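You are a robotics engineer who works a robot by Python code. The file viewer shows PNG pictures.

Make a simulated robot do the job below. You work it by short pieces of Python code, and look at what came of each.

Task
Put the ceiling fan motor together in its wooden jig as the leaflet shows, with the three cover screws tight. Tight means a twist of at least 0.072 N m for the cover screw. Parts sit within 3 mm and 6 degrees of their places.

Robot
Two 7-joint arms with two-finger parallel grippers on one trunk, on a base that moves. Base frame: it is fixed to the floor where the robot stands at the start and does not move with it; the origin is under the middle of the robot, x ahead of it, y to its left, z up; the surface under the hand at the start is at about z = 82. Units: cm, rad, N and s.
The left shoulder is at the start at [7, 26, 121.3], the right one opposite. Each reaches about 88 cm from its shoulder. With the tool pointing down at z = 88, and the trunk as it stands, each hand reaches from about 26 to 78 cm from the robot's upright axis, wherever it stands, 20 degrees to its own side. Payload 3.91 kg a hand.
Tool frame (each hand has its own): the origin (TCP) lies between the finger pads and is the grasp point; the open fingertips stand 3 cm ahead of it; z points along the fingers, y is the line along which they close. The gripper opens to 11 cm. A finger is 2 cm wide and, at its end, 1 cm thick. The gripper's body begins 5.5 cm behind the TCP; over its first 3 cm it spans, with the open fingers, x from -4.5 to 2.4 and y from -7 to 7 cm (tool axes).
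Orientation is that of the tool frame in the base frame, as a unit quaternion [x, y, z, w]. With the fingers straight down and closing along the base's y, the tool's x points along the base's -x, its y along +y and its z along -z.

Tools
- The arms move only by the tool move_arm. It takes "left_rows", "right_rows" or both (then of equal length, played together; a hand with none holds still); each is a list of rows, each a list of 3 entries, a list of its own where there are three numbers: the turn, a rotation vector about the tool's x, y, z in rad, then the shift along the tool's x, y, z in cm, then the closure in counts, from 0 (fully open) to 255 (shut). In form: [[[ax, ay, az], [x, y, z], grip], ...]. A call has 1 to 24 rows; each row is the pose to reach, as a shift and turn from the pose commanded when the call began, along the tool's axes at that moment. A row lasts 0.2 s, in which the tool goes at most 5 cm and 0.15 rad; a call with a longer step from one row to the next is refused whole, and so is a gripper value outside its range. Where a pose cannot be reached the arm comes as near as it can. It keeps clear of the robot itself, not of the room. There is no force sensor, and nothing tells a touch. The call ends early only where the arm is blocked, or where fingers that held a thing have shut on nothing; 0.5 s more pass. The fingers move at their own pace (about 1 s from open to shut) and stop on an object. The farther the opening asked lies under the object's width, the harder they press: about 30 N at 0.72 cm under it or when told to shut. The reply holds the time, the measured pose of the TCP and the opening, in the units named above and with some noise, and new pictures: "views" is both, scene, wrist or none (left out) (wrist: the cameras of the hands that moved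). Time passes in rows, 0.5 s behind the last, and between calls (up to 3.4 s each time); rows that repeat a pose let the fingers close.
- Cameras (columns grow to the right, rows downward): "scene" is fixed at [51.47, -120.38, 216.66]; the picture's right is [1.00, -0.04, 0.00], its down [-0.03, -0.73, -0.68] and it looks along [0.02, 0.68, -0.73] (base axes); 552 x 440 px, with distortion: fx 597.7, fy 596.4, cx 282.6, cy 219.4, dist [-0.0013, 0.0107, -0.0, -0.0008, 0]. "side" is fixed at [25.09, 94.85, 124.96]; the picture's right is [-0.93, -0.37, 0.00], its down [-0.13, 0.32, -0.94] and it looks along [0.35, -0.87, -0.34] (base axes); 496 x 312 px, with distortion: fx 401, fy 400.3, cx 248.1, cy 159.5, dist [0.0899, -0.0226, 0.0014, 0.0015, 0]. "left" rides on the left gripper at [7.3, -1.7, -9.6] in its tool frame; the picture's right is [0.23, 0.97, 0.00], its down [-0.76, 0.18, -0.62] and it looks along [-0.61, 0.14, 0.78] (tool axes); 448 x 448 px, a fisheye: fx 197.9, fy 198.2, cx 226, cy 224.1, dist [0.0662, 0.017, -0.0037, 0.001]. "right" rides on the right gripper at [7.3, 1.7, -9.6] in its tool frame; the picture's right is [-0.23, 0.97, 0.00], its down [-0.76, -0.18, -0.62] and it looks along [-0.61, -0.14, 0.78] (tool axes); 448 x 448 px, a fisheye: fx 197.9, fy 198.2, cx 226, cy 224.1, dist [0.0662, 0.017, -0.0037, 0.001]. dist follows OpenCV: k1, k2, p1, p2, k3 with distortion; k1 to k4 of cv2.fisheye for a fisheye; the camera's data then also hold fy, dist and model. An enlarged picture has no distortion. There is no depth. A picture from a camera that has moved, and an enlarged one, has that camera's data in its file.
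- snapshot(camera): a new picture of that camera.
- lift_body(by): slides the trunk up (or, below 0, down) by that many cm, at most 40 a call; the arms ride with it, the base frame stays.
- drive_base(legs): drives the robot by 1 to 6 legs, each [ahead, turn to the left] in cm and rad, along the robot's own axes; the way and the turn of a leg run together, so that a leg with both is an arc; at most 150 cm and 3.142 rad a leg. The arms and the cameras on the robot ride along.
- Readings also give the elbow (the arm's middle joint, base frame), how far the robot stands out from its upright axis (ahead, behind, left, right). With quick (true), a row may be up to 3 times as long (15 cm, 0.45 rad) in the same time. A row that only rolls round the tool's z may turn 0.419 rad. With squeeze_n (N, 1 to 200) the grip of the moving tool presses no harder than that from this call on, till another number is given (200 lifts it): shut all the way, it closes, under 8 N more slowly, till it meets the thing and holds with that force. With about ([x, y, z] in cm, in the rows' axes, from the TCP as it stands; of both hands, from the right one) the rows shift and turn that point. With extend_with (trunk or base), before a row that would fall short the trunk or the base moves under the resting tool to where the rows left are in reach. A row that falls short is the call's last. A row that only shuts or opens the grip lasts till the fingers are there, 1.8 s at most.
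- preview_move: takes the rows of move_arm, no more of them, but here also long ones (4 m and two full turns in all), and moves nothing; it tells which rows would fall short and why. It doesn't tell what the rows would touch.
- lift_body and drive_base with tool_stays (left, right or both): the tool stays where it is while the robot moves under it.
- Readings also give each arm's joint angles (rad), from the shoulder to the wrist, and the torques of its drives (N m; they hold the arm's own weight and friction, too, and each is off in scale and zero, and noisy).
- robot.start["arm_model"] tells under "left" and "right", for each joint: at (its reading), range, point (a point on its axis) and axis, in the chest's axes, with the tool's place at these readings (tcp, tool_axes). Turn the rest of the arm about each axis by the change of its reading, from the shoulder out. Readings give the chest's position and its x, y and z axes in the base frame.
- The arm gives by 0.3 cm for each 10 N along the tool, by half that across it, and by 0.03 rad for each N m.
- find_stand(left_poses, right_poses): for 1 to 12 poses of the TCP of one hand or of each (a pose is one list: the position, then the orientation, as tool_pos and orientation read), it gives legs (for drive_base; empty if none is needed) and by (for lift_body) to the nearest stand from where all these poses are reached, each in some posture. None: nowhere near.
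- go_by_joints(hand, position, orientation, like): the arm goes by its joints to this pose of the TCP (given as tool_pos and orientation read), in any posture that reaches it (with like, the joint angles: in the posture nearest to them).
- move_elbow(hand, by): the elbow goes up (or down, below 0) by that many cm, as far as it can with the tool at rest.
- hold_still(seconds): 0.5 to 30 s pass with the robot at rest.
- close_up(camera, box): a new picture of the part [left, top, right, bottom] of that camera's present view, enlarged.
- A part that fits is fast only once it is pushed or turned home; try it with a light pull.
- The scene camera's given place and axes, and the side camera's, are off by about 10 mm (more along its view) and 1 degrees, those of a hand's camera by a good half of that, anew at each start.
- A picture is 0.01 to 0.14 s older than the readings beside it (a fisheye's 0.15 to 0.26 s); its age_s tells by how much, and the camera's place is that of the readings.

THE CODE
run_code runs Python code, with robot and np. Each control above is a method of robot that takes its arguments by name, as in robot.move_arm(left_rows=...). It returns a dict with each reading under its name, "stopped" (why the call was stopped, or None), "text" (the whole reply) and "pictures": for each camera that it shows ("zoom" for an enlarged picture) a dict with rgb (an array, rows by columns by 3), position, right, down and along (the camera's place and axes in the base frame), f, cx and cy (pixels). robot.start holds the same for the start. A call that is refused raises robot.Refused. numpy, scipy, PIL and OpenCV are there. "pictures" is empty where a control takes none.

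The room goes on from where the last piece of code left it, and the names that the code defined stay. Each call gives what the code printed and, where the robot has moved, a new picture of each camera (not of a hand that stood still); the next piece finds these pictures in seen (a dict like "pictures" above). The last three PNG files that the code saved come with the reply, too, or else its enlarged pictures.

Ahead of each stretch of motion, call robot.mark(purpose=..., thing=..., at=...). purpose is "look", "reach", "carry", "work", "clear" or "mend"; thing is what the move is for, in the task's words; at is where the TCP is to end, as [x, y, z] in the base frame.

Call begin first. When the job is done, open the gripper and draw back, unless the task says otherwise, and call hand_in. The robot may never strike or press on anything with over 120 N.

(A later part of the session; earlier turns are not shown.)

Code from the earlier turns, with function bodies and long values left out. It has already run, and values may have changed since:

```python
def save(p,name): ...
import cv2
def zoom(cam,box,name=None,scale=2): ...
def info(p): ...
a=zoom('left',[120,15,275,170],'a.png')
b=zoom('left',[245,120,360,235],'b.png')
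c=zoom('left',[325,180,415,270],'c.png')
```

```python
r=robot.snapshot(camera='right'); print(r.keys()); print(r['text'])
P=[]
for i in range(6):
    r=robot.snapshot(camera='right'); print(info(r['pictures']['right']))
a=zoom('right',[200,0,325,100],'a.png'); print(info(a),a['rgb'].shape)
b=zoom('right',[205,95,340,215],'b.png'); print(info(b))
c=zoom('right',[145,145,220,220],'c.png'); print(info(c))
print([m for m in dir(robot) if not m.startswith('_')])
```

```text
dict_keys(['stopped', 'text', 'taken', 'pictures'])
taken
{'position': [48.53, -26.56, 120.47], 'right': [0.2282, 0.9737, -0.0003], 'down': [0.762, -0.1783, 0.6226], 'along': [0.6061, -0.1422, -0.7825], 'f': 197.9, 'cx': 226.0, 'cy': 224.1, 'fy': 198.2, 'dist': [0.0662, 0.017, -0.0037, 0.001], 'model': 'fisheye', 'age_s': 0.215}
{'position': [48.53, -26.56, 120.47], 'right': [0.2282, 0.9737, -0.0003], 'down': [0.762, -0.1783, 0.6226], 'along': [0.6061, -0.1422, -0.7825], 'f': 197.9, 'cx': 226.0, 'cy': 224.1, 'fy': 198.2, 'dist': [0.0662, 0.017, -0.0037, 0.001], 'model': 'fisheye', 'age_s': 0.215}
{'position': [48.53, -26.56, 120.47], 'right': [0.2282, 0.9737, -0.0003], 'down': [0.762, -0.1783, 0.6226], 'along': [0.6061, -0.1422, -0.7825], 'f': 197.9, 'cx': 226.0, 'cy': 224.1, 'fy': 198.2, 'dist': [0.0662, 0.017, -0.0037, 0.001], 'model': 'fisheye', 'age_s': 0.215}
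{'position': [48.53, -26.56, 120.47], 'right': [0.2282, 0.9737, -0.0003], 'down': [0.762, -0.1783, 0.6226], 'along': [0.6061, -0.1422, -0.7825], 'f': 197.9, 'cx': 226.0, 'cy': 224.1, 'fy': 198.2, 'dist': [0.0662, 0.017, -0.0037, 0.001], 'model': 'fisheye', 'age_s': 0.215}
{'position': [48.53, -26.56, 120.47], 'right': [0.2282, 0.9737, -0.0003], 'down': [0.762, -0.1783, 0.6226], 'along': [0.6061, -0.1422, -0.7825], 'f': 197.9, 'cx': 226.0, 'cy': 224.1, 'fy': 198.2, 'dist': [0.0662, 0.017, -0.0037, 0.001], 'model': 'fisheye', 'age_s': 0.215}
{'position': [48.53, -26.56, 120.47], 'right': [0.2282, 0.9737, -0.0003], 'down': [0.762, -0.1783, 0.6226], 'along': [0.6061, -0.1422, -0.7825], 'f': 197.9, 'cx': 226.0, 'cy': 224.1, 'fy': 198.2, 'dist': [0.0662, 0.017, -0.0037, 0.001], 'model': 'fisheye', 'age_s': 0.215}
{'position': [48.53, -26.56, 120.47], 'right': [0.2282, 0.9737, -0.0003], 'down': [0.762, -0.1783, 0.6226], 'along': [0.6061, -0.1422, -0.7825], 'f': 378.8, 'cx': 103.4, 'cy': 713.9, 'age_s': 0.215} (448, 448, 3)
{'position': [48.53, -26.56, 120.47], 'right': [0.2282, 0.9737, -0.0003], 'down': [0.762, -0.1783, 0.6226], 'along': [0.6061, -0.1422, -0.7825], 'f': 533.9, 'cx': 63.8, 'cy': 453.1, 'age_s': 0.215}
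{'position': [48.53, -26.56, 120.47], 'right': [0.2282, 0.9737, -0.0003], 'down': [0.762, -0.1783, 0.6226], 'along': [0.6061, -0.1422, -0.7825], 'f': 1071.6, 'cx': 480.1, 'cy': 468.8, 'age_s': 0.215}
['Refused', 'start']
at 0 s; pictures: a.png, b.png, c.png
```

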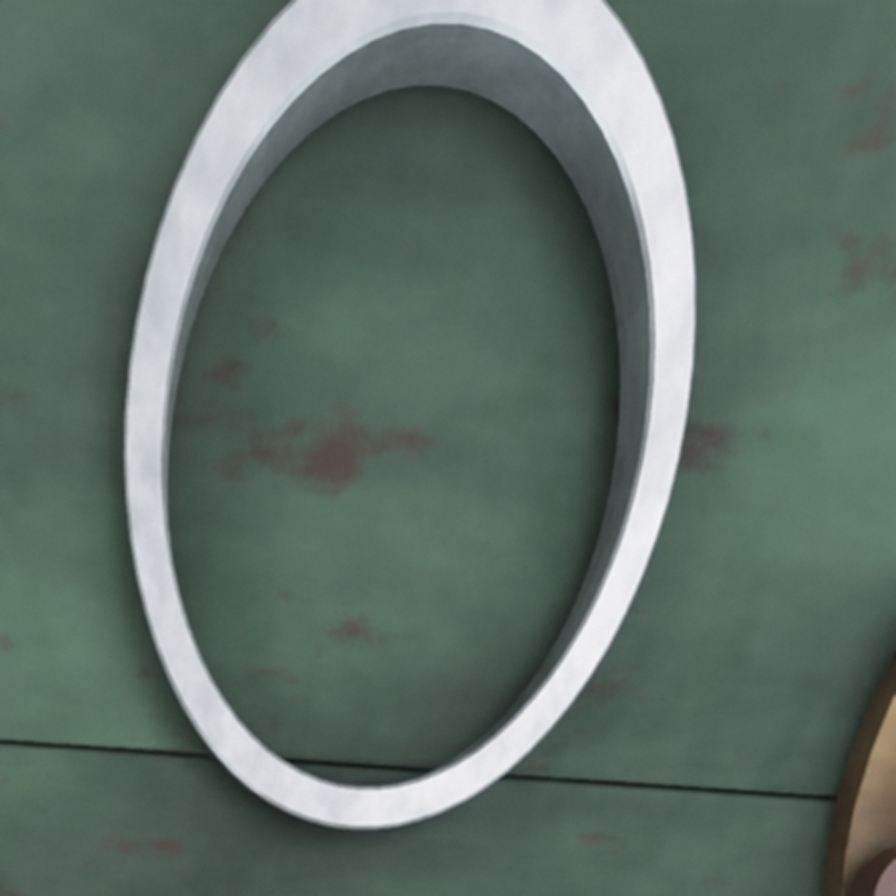

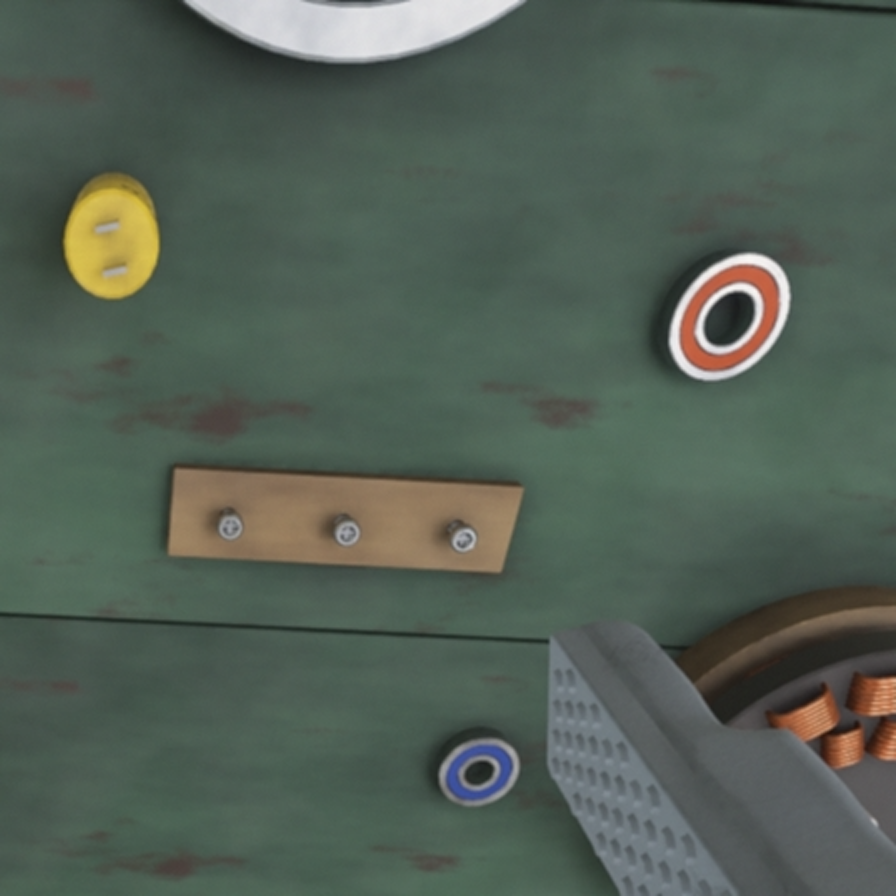

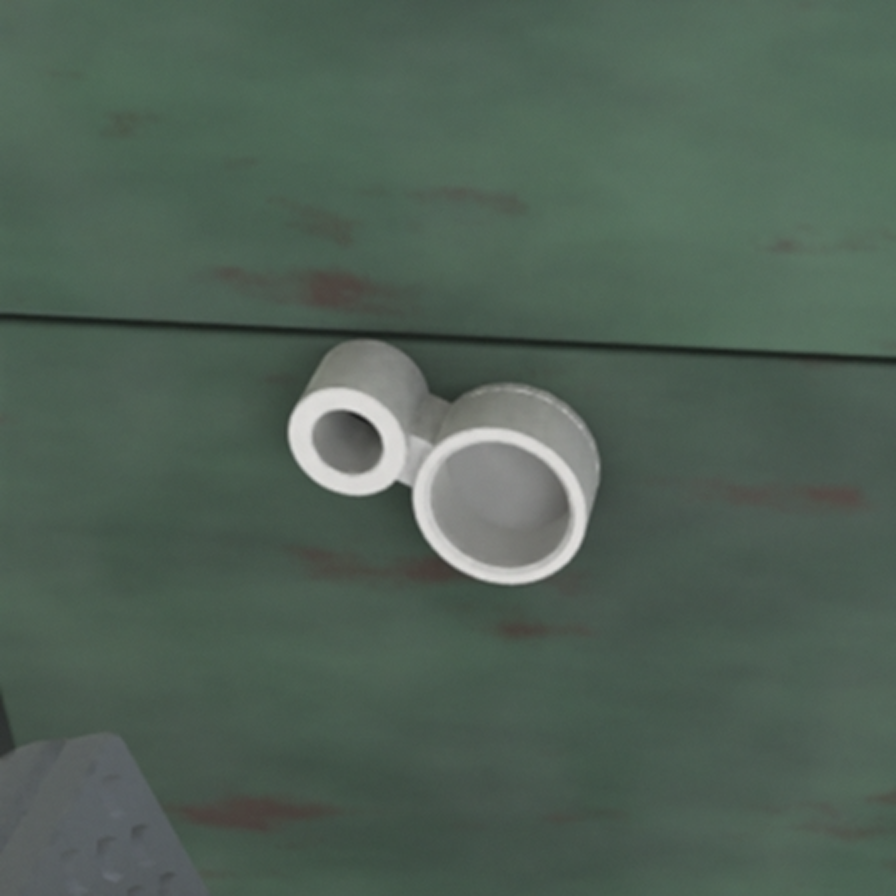

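```python
from scipy.spatial.transform import Rotation as Rot
from scipy.optimize import least_squares
from scipy import ndimage as ndi
np.set_printoptions(precision=3,suppress=True,linewidth=160)
S=robot.start['pictures']
def camR(p):
    R=np.array([p['right'],p['down'],p['along']],float).T
    u,s,vt=np.linalg.svd(R); return u@vt
def pix2n(p,uv):
    uv=np.atleast_2d(np.array(uv,float))
    K=np.array([[p['f'],0,p['cx']],[0,p.get('fy',p['f']),p['cy']],[0,0,1]])
    m=p.get('model')
    if m=='fisheye': n=cv2.fisheye.undistortPoints(uv[:,None],K,np.array(p['dist']))[:,0]
    elif m=='radial': n=cv2.undistortPoints(uv[:,None],K,np.array(p['dist']))[:,0]
    else: n=(uv-[p['cx'],p['cy']])/p['f']
    d=np.c_[n,np.ones(len(n))]; return d/np.linalg.norm(d,axis=1)[:,None]
def c2pix(p,Xc):
    Xc=np.atleast_2d(Xc); m=p.get('model'); f=np.array([p['f'],p.get('fy',p['f'])]); c=np.array([p['cx'],p['cy']])
    if m=='fisheye':
        r=np.hypot(Xc[:,0],Xc[:,1])+1e-12; th=np.arctan2(r,Xc[:,2]); k=p['dist']
        td=th*(1+k[0]*th**2+k[1]*th**4+k[2]*th**6+k[3]*th**8)
        return Xc[:,:2]*(td/r)[:,None]*f+c
    n=Xc[:,:2]/Xc[:,2:]
    if m=='radial':
        k1,k2,p1,p2,k3=p['dist']; x,y=n.T; r2=x*x+y*y; g=1+k1*r2+k2*r2**2+k3*r2**3
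        n=np.c_[x*g+2*p1*x*y+p2*(r2+2*x*x), y*g+p1*(r2+2*y*y)+2*p2*x*y]
    return n*f+c
def tri(rays):
    A=np.zeros((3,3));b=np.zeros(3)
    for o,d in rays:
        M=np.eye(3)-np.outer(d,d);A+=M;b+=M@o
    X=np.linalg.solve(A,b)
    return X,[np.linalg.norm(np.cross(X-o,d)) for o,d in rays]
def ray0(p,uv): return np.array(p['position'],float),camR(p)@pix2n(p,uv)[0]
pts={'red':{'scene':(299.5,251.5),'right':(323,128),'left':(93,113),'side':(276.3,162.5)},
'blue':{'scene':(351.5,271.5),'right':(289,200),'left':(69,180)},
'hub':{'right':(404,97),'left':(196,96),'side':(273,188.3)},
'scr2':{'scene':(313.5,284.5),'right':(265,157),'left':(46,129),'side':(277,146.3)},
'cap':{'scene':(275.5,295),'right':(223,111),'side':(313.7,135.5)},
'cup':{'scene':(325,336),'right':(185,184),'side':(286.3,131.3)},
'ring':{'scene':(237.5,276),'right':(262,37),'side':(341,157)},
'cover':{'scene':(306,147),'left':(313,190),'side':(187.3,212.5)},
'shaft':{'scene':(361,208),'side':(214.5,120.3)},
'tip':{'scene':(348,120.5),'left':(337,251),'side':(51.5,263.5)}}
for k,v in pts.items():
    X,e=tri([ray0(S[c],uv) for c,uv in v.items()]); print(k,X,np.array(e))
```

```text
red [59.014 -9.552 83.671] [1.369 0.617 0.631 0.842]
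blue [ 73.995 -17.284  83.171] [0.932 0.595 0.667]
hub [53.57   8.402 84.076] [0.047 0.4   0.383]
scr2 [ 62.593 -21.559  84.001] [0.936 0.607 1.221 1.024]
cap [ 52.185 -27.668  88.072] [0.752 0.249 0.559]
cup [ 64.422 -38.653  85.083] [0.769 0.33  0.445]
ring [ 41.955 -18.972  85.078] [0.83  0.449 0.658]
cover [63.942 31.967 87.245] [1.339 0.959 0.486]
shaft [76.573 -5.038 96.48 ] [1.055 1.055]
tip [80.453 50.844 83.203] [1.381 0.98  0.45 ]
at 0 s; pictures: none, as the robot has not moved
```

```python
import time,pickle
SZ={'scene':(552,440),'side':(496,312),'left':(448,448),'right':(448,448)}
# nominal camera-in-tool
def nomcam(pos,r,d,a):
    R=np.array([r,d,a],float).T;u,s,vt=np.linalg.svd(R);return np.array(pos,float),u@vt
st=robot.start
CAM={}
for h in('left','right'):
    Rt=Rot.from_quat(st[h+'_orientation']).as_matrix(); pt=np.array(st[h+'_tool_pos'])
    CAM[h]=(Rt.T@(np.array(S[h]['position'])-pt),Rt.T@camR(S[h])); print(h,CAM[h])
for c in('scene','side'): CAM[c]=(np.array(S[c]['position'],float),camR(S[c]))
CAM0={k:(v[0].copy(),v[1].copy()) for k,v in CAM.items()}
class View:
    def __init__(s,cam,tool=None):
        s.cam=cam; s.tool=tool; s.z={}
    def pose(s):
        p,R=CAM[s.cam]
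        if s.tool is None: return p,R
        return s.tool[0]+s.tool[1]@p, s.tool[1]@R
    def toc(s,X):
        p,R=s.pose(); return (np.atleast_2d(X)-p)@R
    def shoot(s,name,X,rad,hz=None):
        X=np.array(X,float); hz=rad*0.4 if hz is None else hz
        t=np.linspace(0,2*np.pi,24)
        P=np.concatenate([X+np.c_[rad*np.cos(t),rad*np.sin(t),0*t+dz] for dz in(-hz,hz)])
        uv=c2pix(S[s.cam],s.toc(P)); lo=uv.min(0);hi=uv.max(0); W,H=SZ[s.cam]
        c=(lo+hi)/2; hw=np.maximum((hi-lo)/2,[12,12]); lo=c-hw;hi=c+hw
        box=[int(max(0,lo[0])),int(max(0,lo[1])),int(min(W,hi[0]+1)),int(min(H,hi[1]+1))]
        s.z[name]=robot.close_up(camera=s.cam,box=box)['pictures']['zoom']; return s.z[name]
    def proj(s,name,X): return c2pix(s.z[name],s.toc(X))
    def ray(s,name,uv):
        p,R=s.pose(); return p,R@pix2n(s.z[name],uv)[0]
    def onz(s,name,uv,z):
        o,d=s.ray(name,uv); return o+d*(z-o[2])/d[2]
def toolof(r,h): return np.array(r[h+'_tool_pos'],float),Rot.from_quat(r[h+'_orientation']).as_matrix()
V0={c:View(c,toolof(st,c) if c in('left','right') else None) for c in SZ}
t0=time.time()
T={'red':([59,-9.5,83.3],3),'blue':([74,-17.3,83.2],3),'hub':([53.6,8.4,84],3.5),'scr':([62.6,-21.5,83.5],7.5),'cap':([52.2,-27.7,86],4),'cup':([63.8,-40,84],5),'ring':([42,-19,84],10),'base':([53.6,8.4,84.5],12.5),'cover':([64,32,85],12),'boss':([64,32,87],4),'stator':([76.5,-5,86],8),'shaft':([76.5,-5,93],4),'drv':([70,50,84],12)}
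vis={'scene':['red','blue','scr','cap','cup','ring','base','cover','boss','stator','shaft','drv'],'side':list(T),'left':['red','blue','hub','scr','base','cover','boss','drv','stator'],'right':['red','blue','hub','scr','cap','cup','ring','base','stator']}
for c,l in vis.items():
    V0[c].z['full']=S[c]
    for k in l:
        try: p=V0[c].shoot(k,*T[k],hz=(5 if k in('shaft','cap') else 2.2)); print(c,k,p['f'],end='; ')
        except Exception as e: print(c,k,e)
print(time.time()-t0)
def mosaic(ims,n,name,sc=1):
    h=max(i.shape[0] for i in ims);w=max(i.shape[1] for i in ims)
    rows=(len(ims)+n-1)//n; M=np.zeros((rows*h,n*w,3),np.uint8)
    for j,i in enumerate(ims): M[j//n*h:j//n*h+i.shape[0],j%n*w:j%n*w+i.shape[1]]=i
    if sc!=1: M=cv2.resize(M,None,fx=sc,fy=sc,interpolation=cv2.INTER_CUBIC)
    save(M,name)
mosaic([V0['left'].z[k]['rgb'] for k in vis['left']],3,'a.png')
mosaic([V0['right'].z[k]['rgb'] for k in vis['right']],3,'b.png')
mosaic([V0['scene'].z[k]['rgb'] for k in vis['scene']],3,'c.png')
```

```text
left (array([ 7.419, -1.61 , -9.385]), array([[ 0.227, -0.761, -0.608],
       [ 0.974,  0.177,  0.142],
       [-0.   , -0.624,  0.782]]))
right (array([ 7.23,  1.85, -9.67]), array([[-0.228, -0.762, -0.606],
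       [ 0.974, -0.178, -0.142],
       [ 0.   , -0.623,  0.783]]))
scene red 9360.1; scene blue 9360.1; scene scr 4885.4; scene cap 5501.2; scene cup 5991.1; scene ring 3886.0; scene base 3881.3; scene cover 4517.3; scene boss 9360.1; scene stator 5175.1; scene shaft 5871.3; scene drv 4849.2; side red 4996.2; side blue 4980.1; side hub 4465.0; side scr 4150.0; side cap 3292.0; side cup 4996.2; side ring 2766.6; side base 1918.8; side cover 1588.8; side boss 3210.3; side stator 3558.9; side shaft 2970.9; side drv 1282.8; left red 1034.4; left blue 1357.2; left hub 1135.4; left scr 246.5; left base 172.3; left cover 520.4; left boss 1390.1; left drv 593.5; left stator 790.4; right red 1527.1; right blue 1671.3; right hub 313.0; right scr 928.5; right cap 1184.2; right cup 1517.8; right ring 189.9; right base 252.5; right stator 878.1; 36.143165588378906
at 0 s; pictures: a.png, b.png, c.png
```

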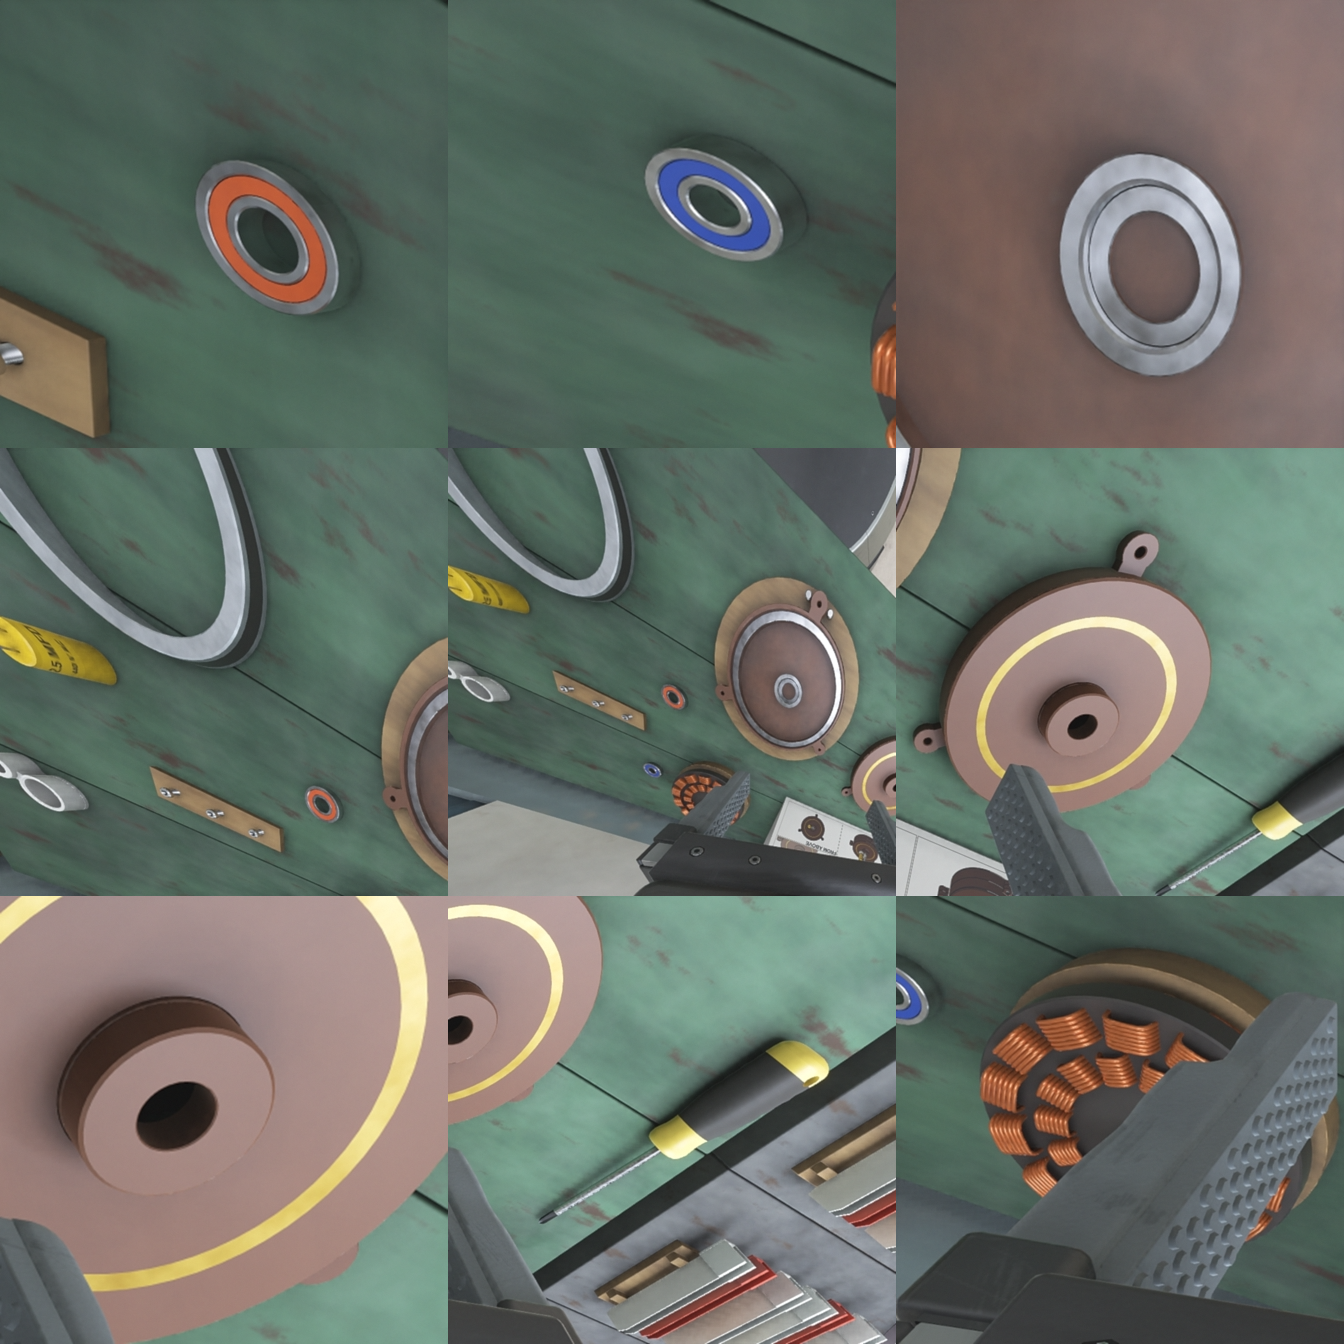

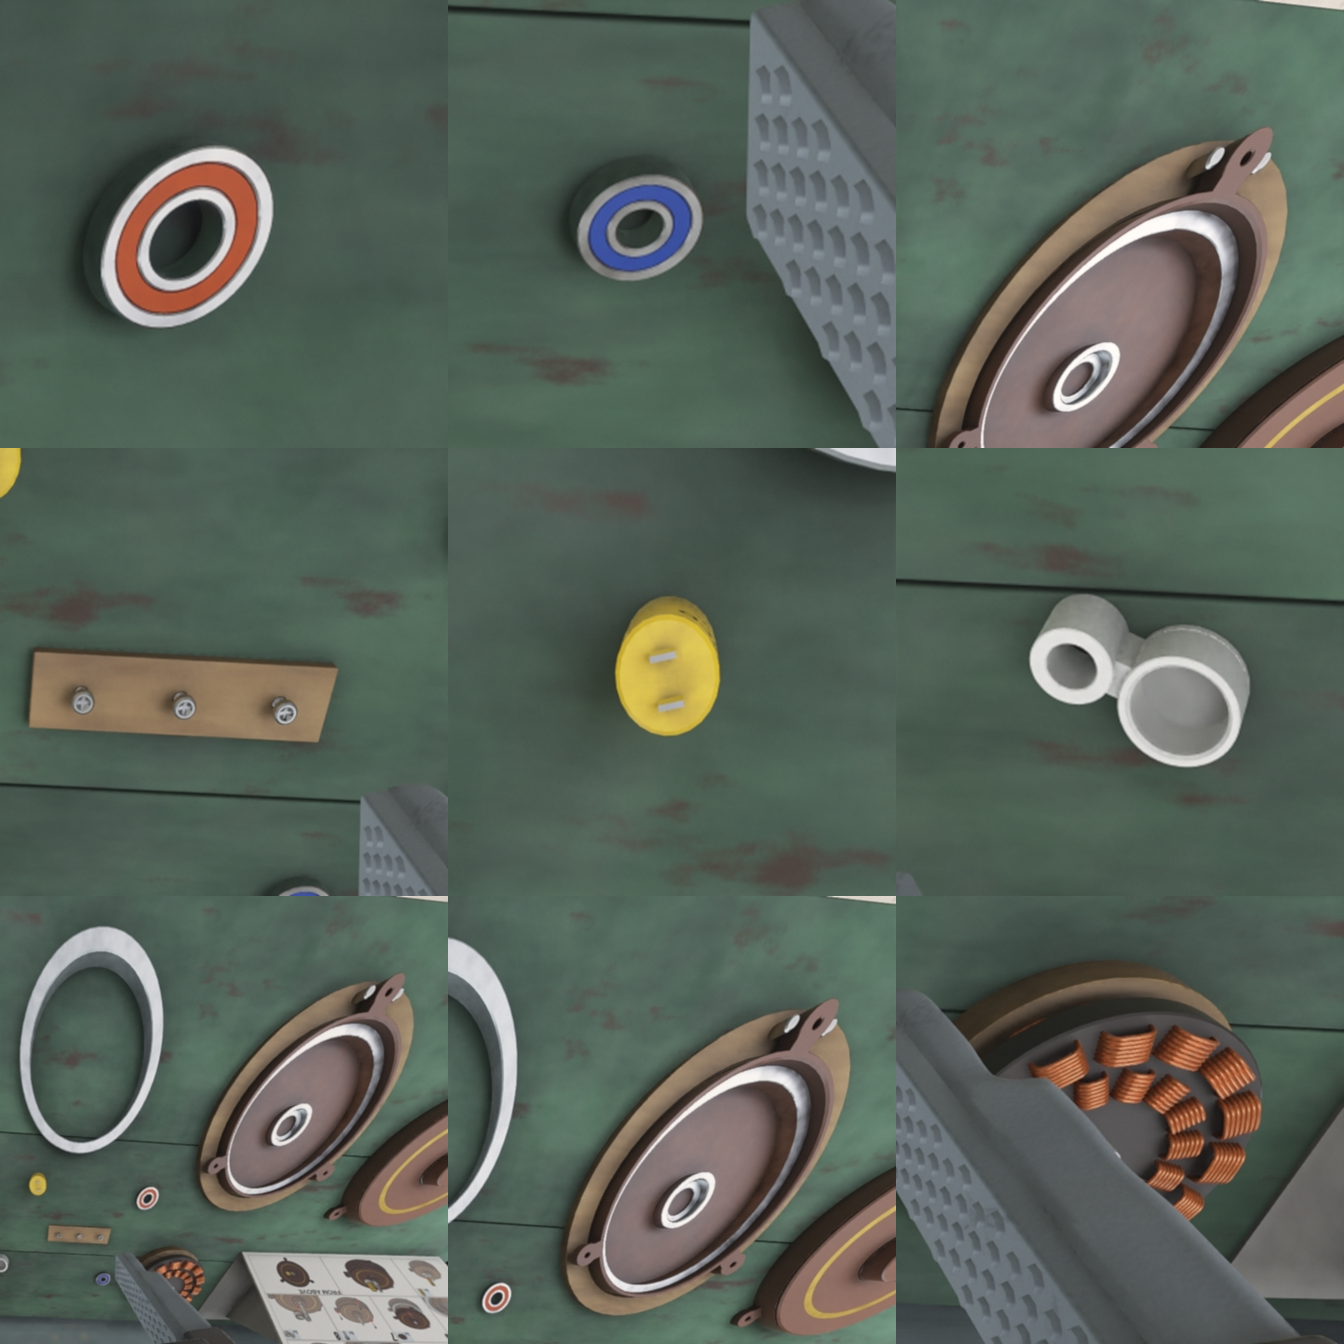

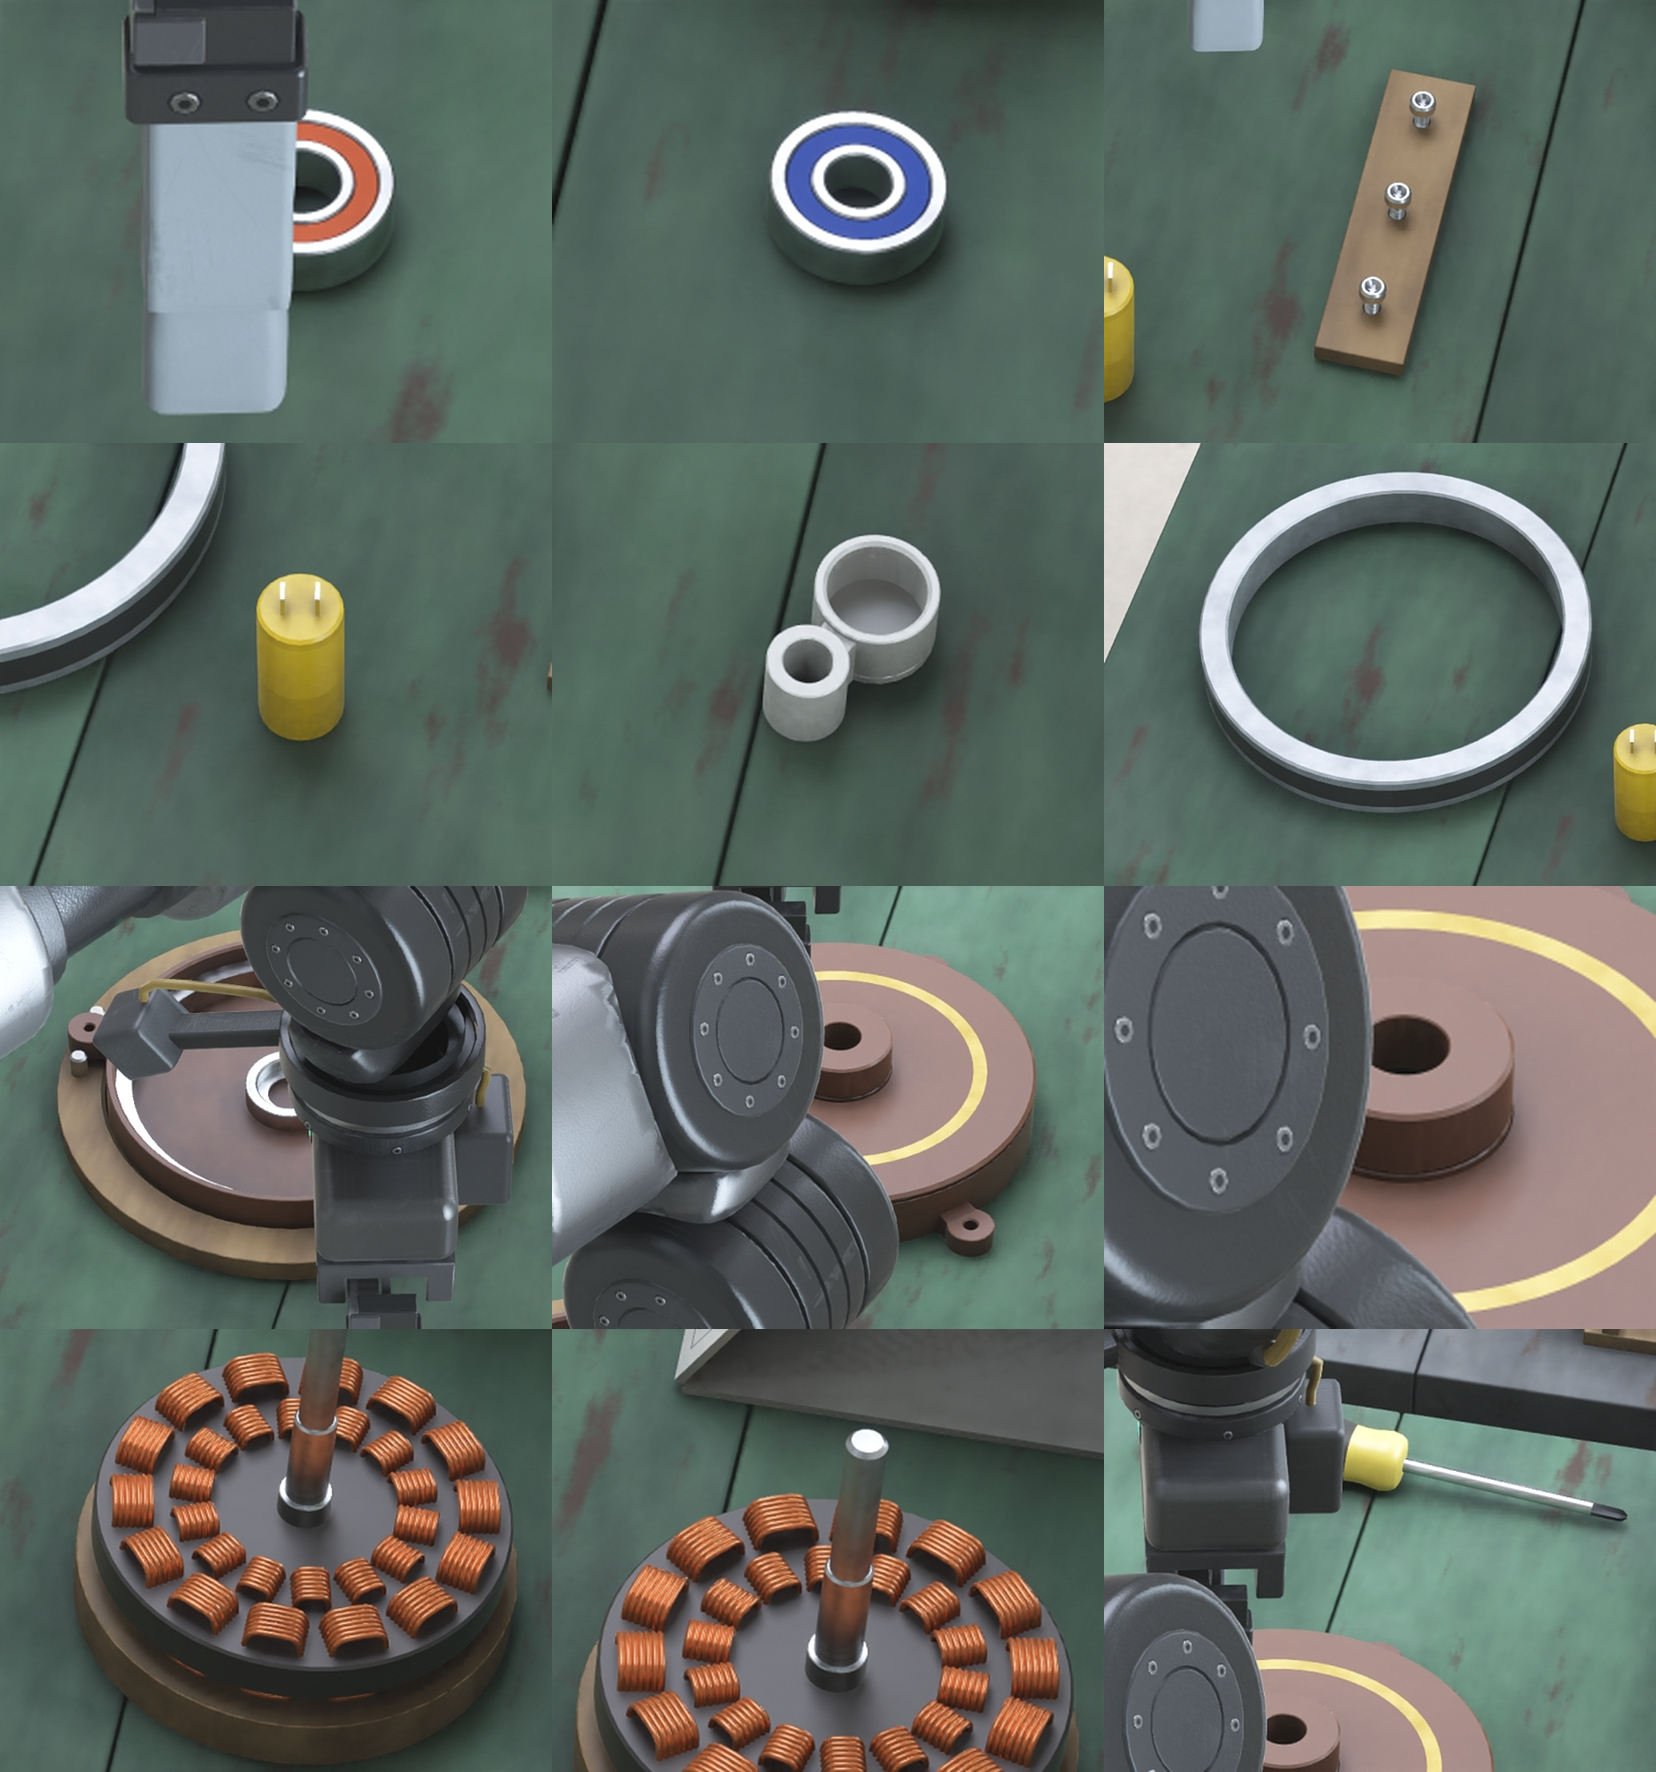

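```python
def box(v,name,b):
    v.z[name]=robot.close_up(camera=v.cam,box=[int(x) for x in b])['pictures']['zoom']; return v.z[name]
box(V0['left'],'base',[120,15,275,170]); box(V0['left'],'scr',[28,112,72,148]); box(V0['right'],'hub',[388,82,420,112]); box(V0['right'],'ring',[205,0,320,95])
V0['side'].shoot('gl',[59,14.2,109],7,hz=6);V0['side'].shoot('gr',[55.7,-28.4,113],7,hz=6)
V0['scene'].shoot('gl',[59,14.2,113],7,hz=6);V0['scene'].shoot('gr',[55.7,-28.4,113],7,hz=6)
mosaic([V0['side'].z[k]['rgb'] for k in vis['side'][:12]],3,'a.png')
mosaic([V0[c].z[k]['rgb'] for c in('side','scene') for k in ('gl','gr')],2,'b.png',1.4)
for h in('left','right'):
    box(V0[h],'f1',[80,160,180,300]); box(V0[h],'f2',[270,160,380,300])
mosaic([V0[c].z[k]['rgb'] for c,k in[('left','f1'),('left','f2'),('left','scr'),('right','f1'),('right','f2'),('right','hub')]],3,'c.png')
```

```text
at 0 s; pictures: a.png, b.png, c.png
```

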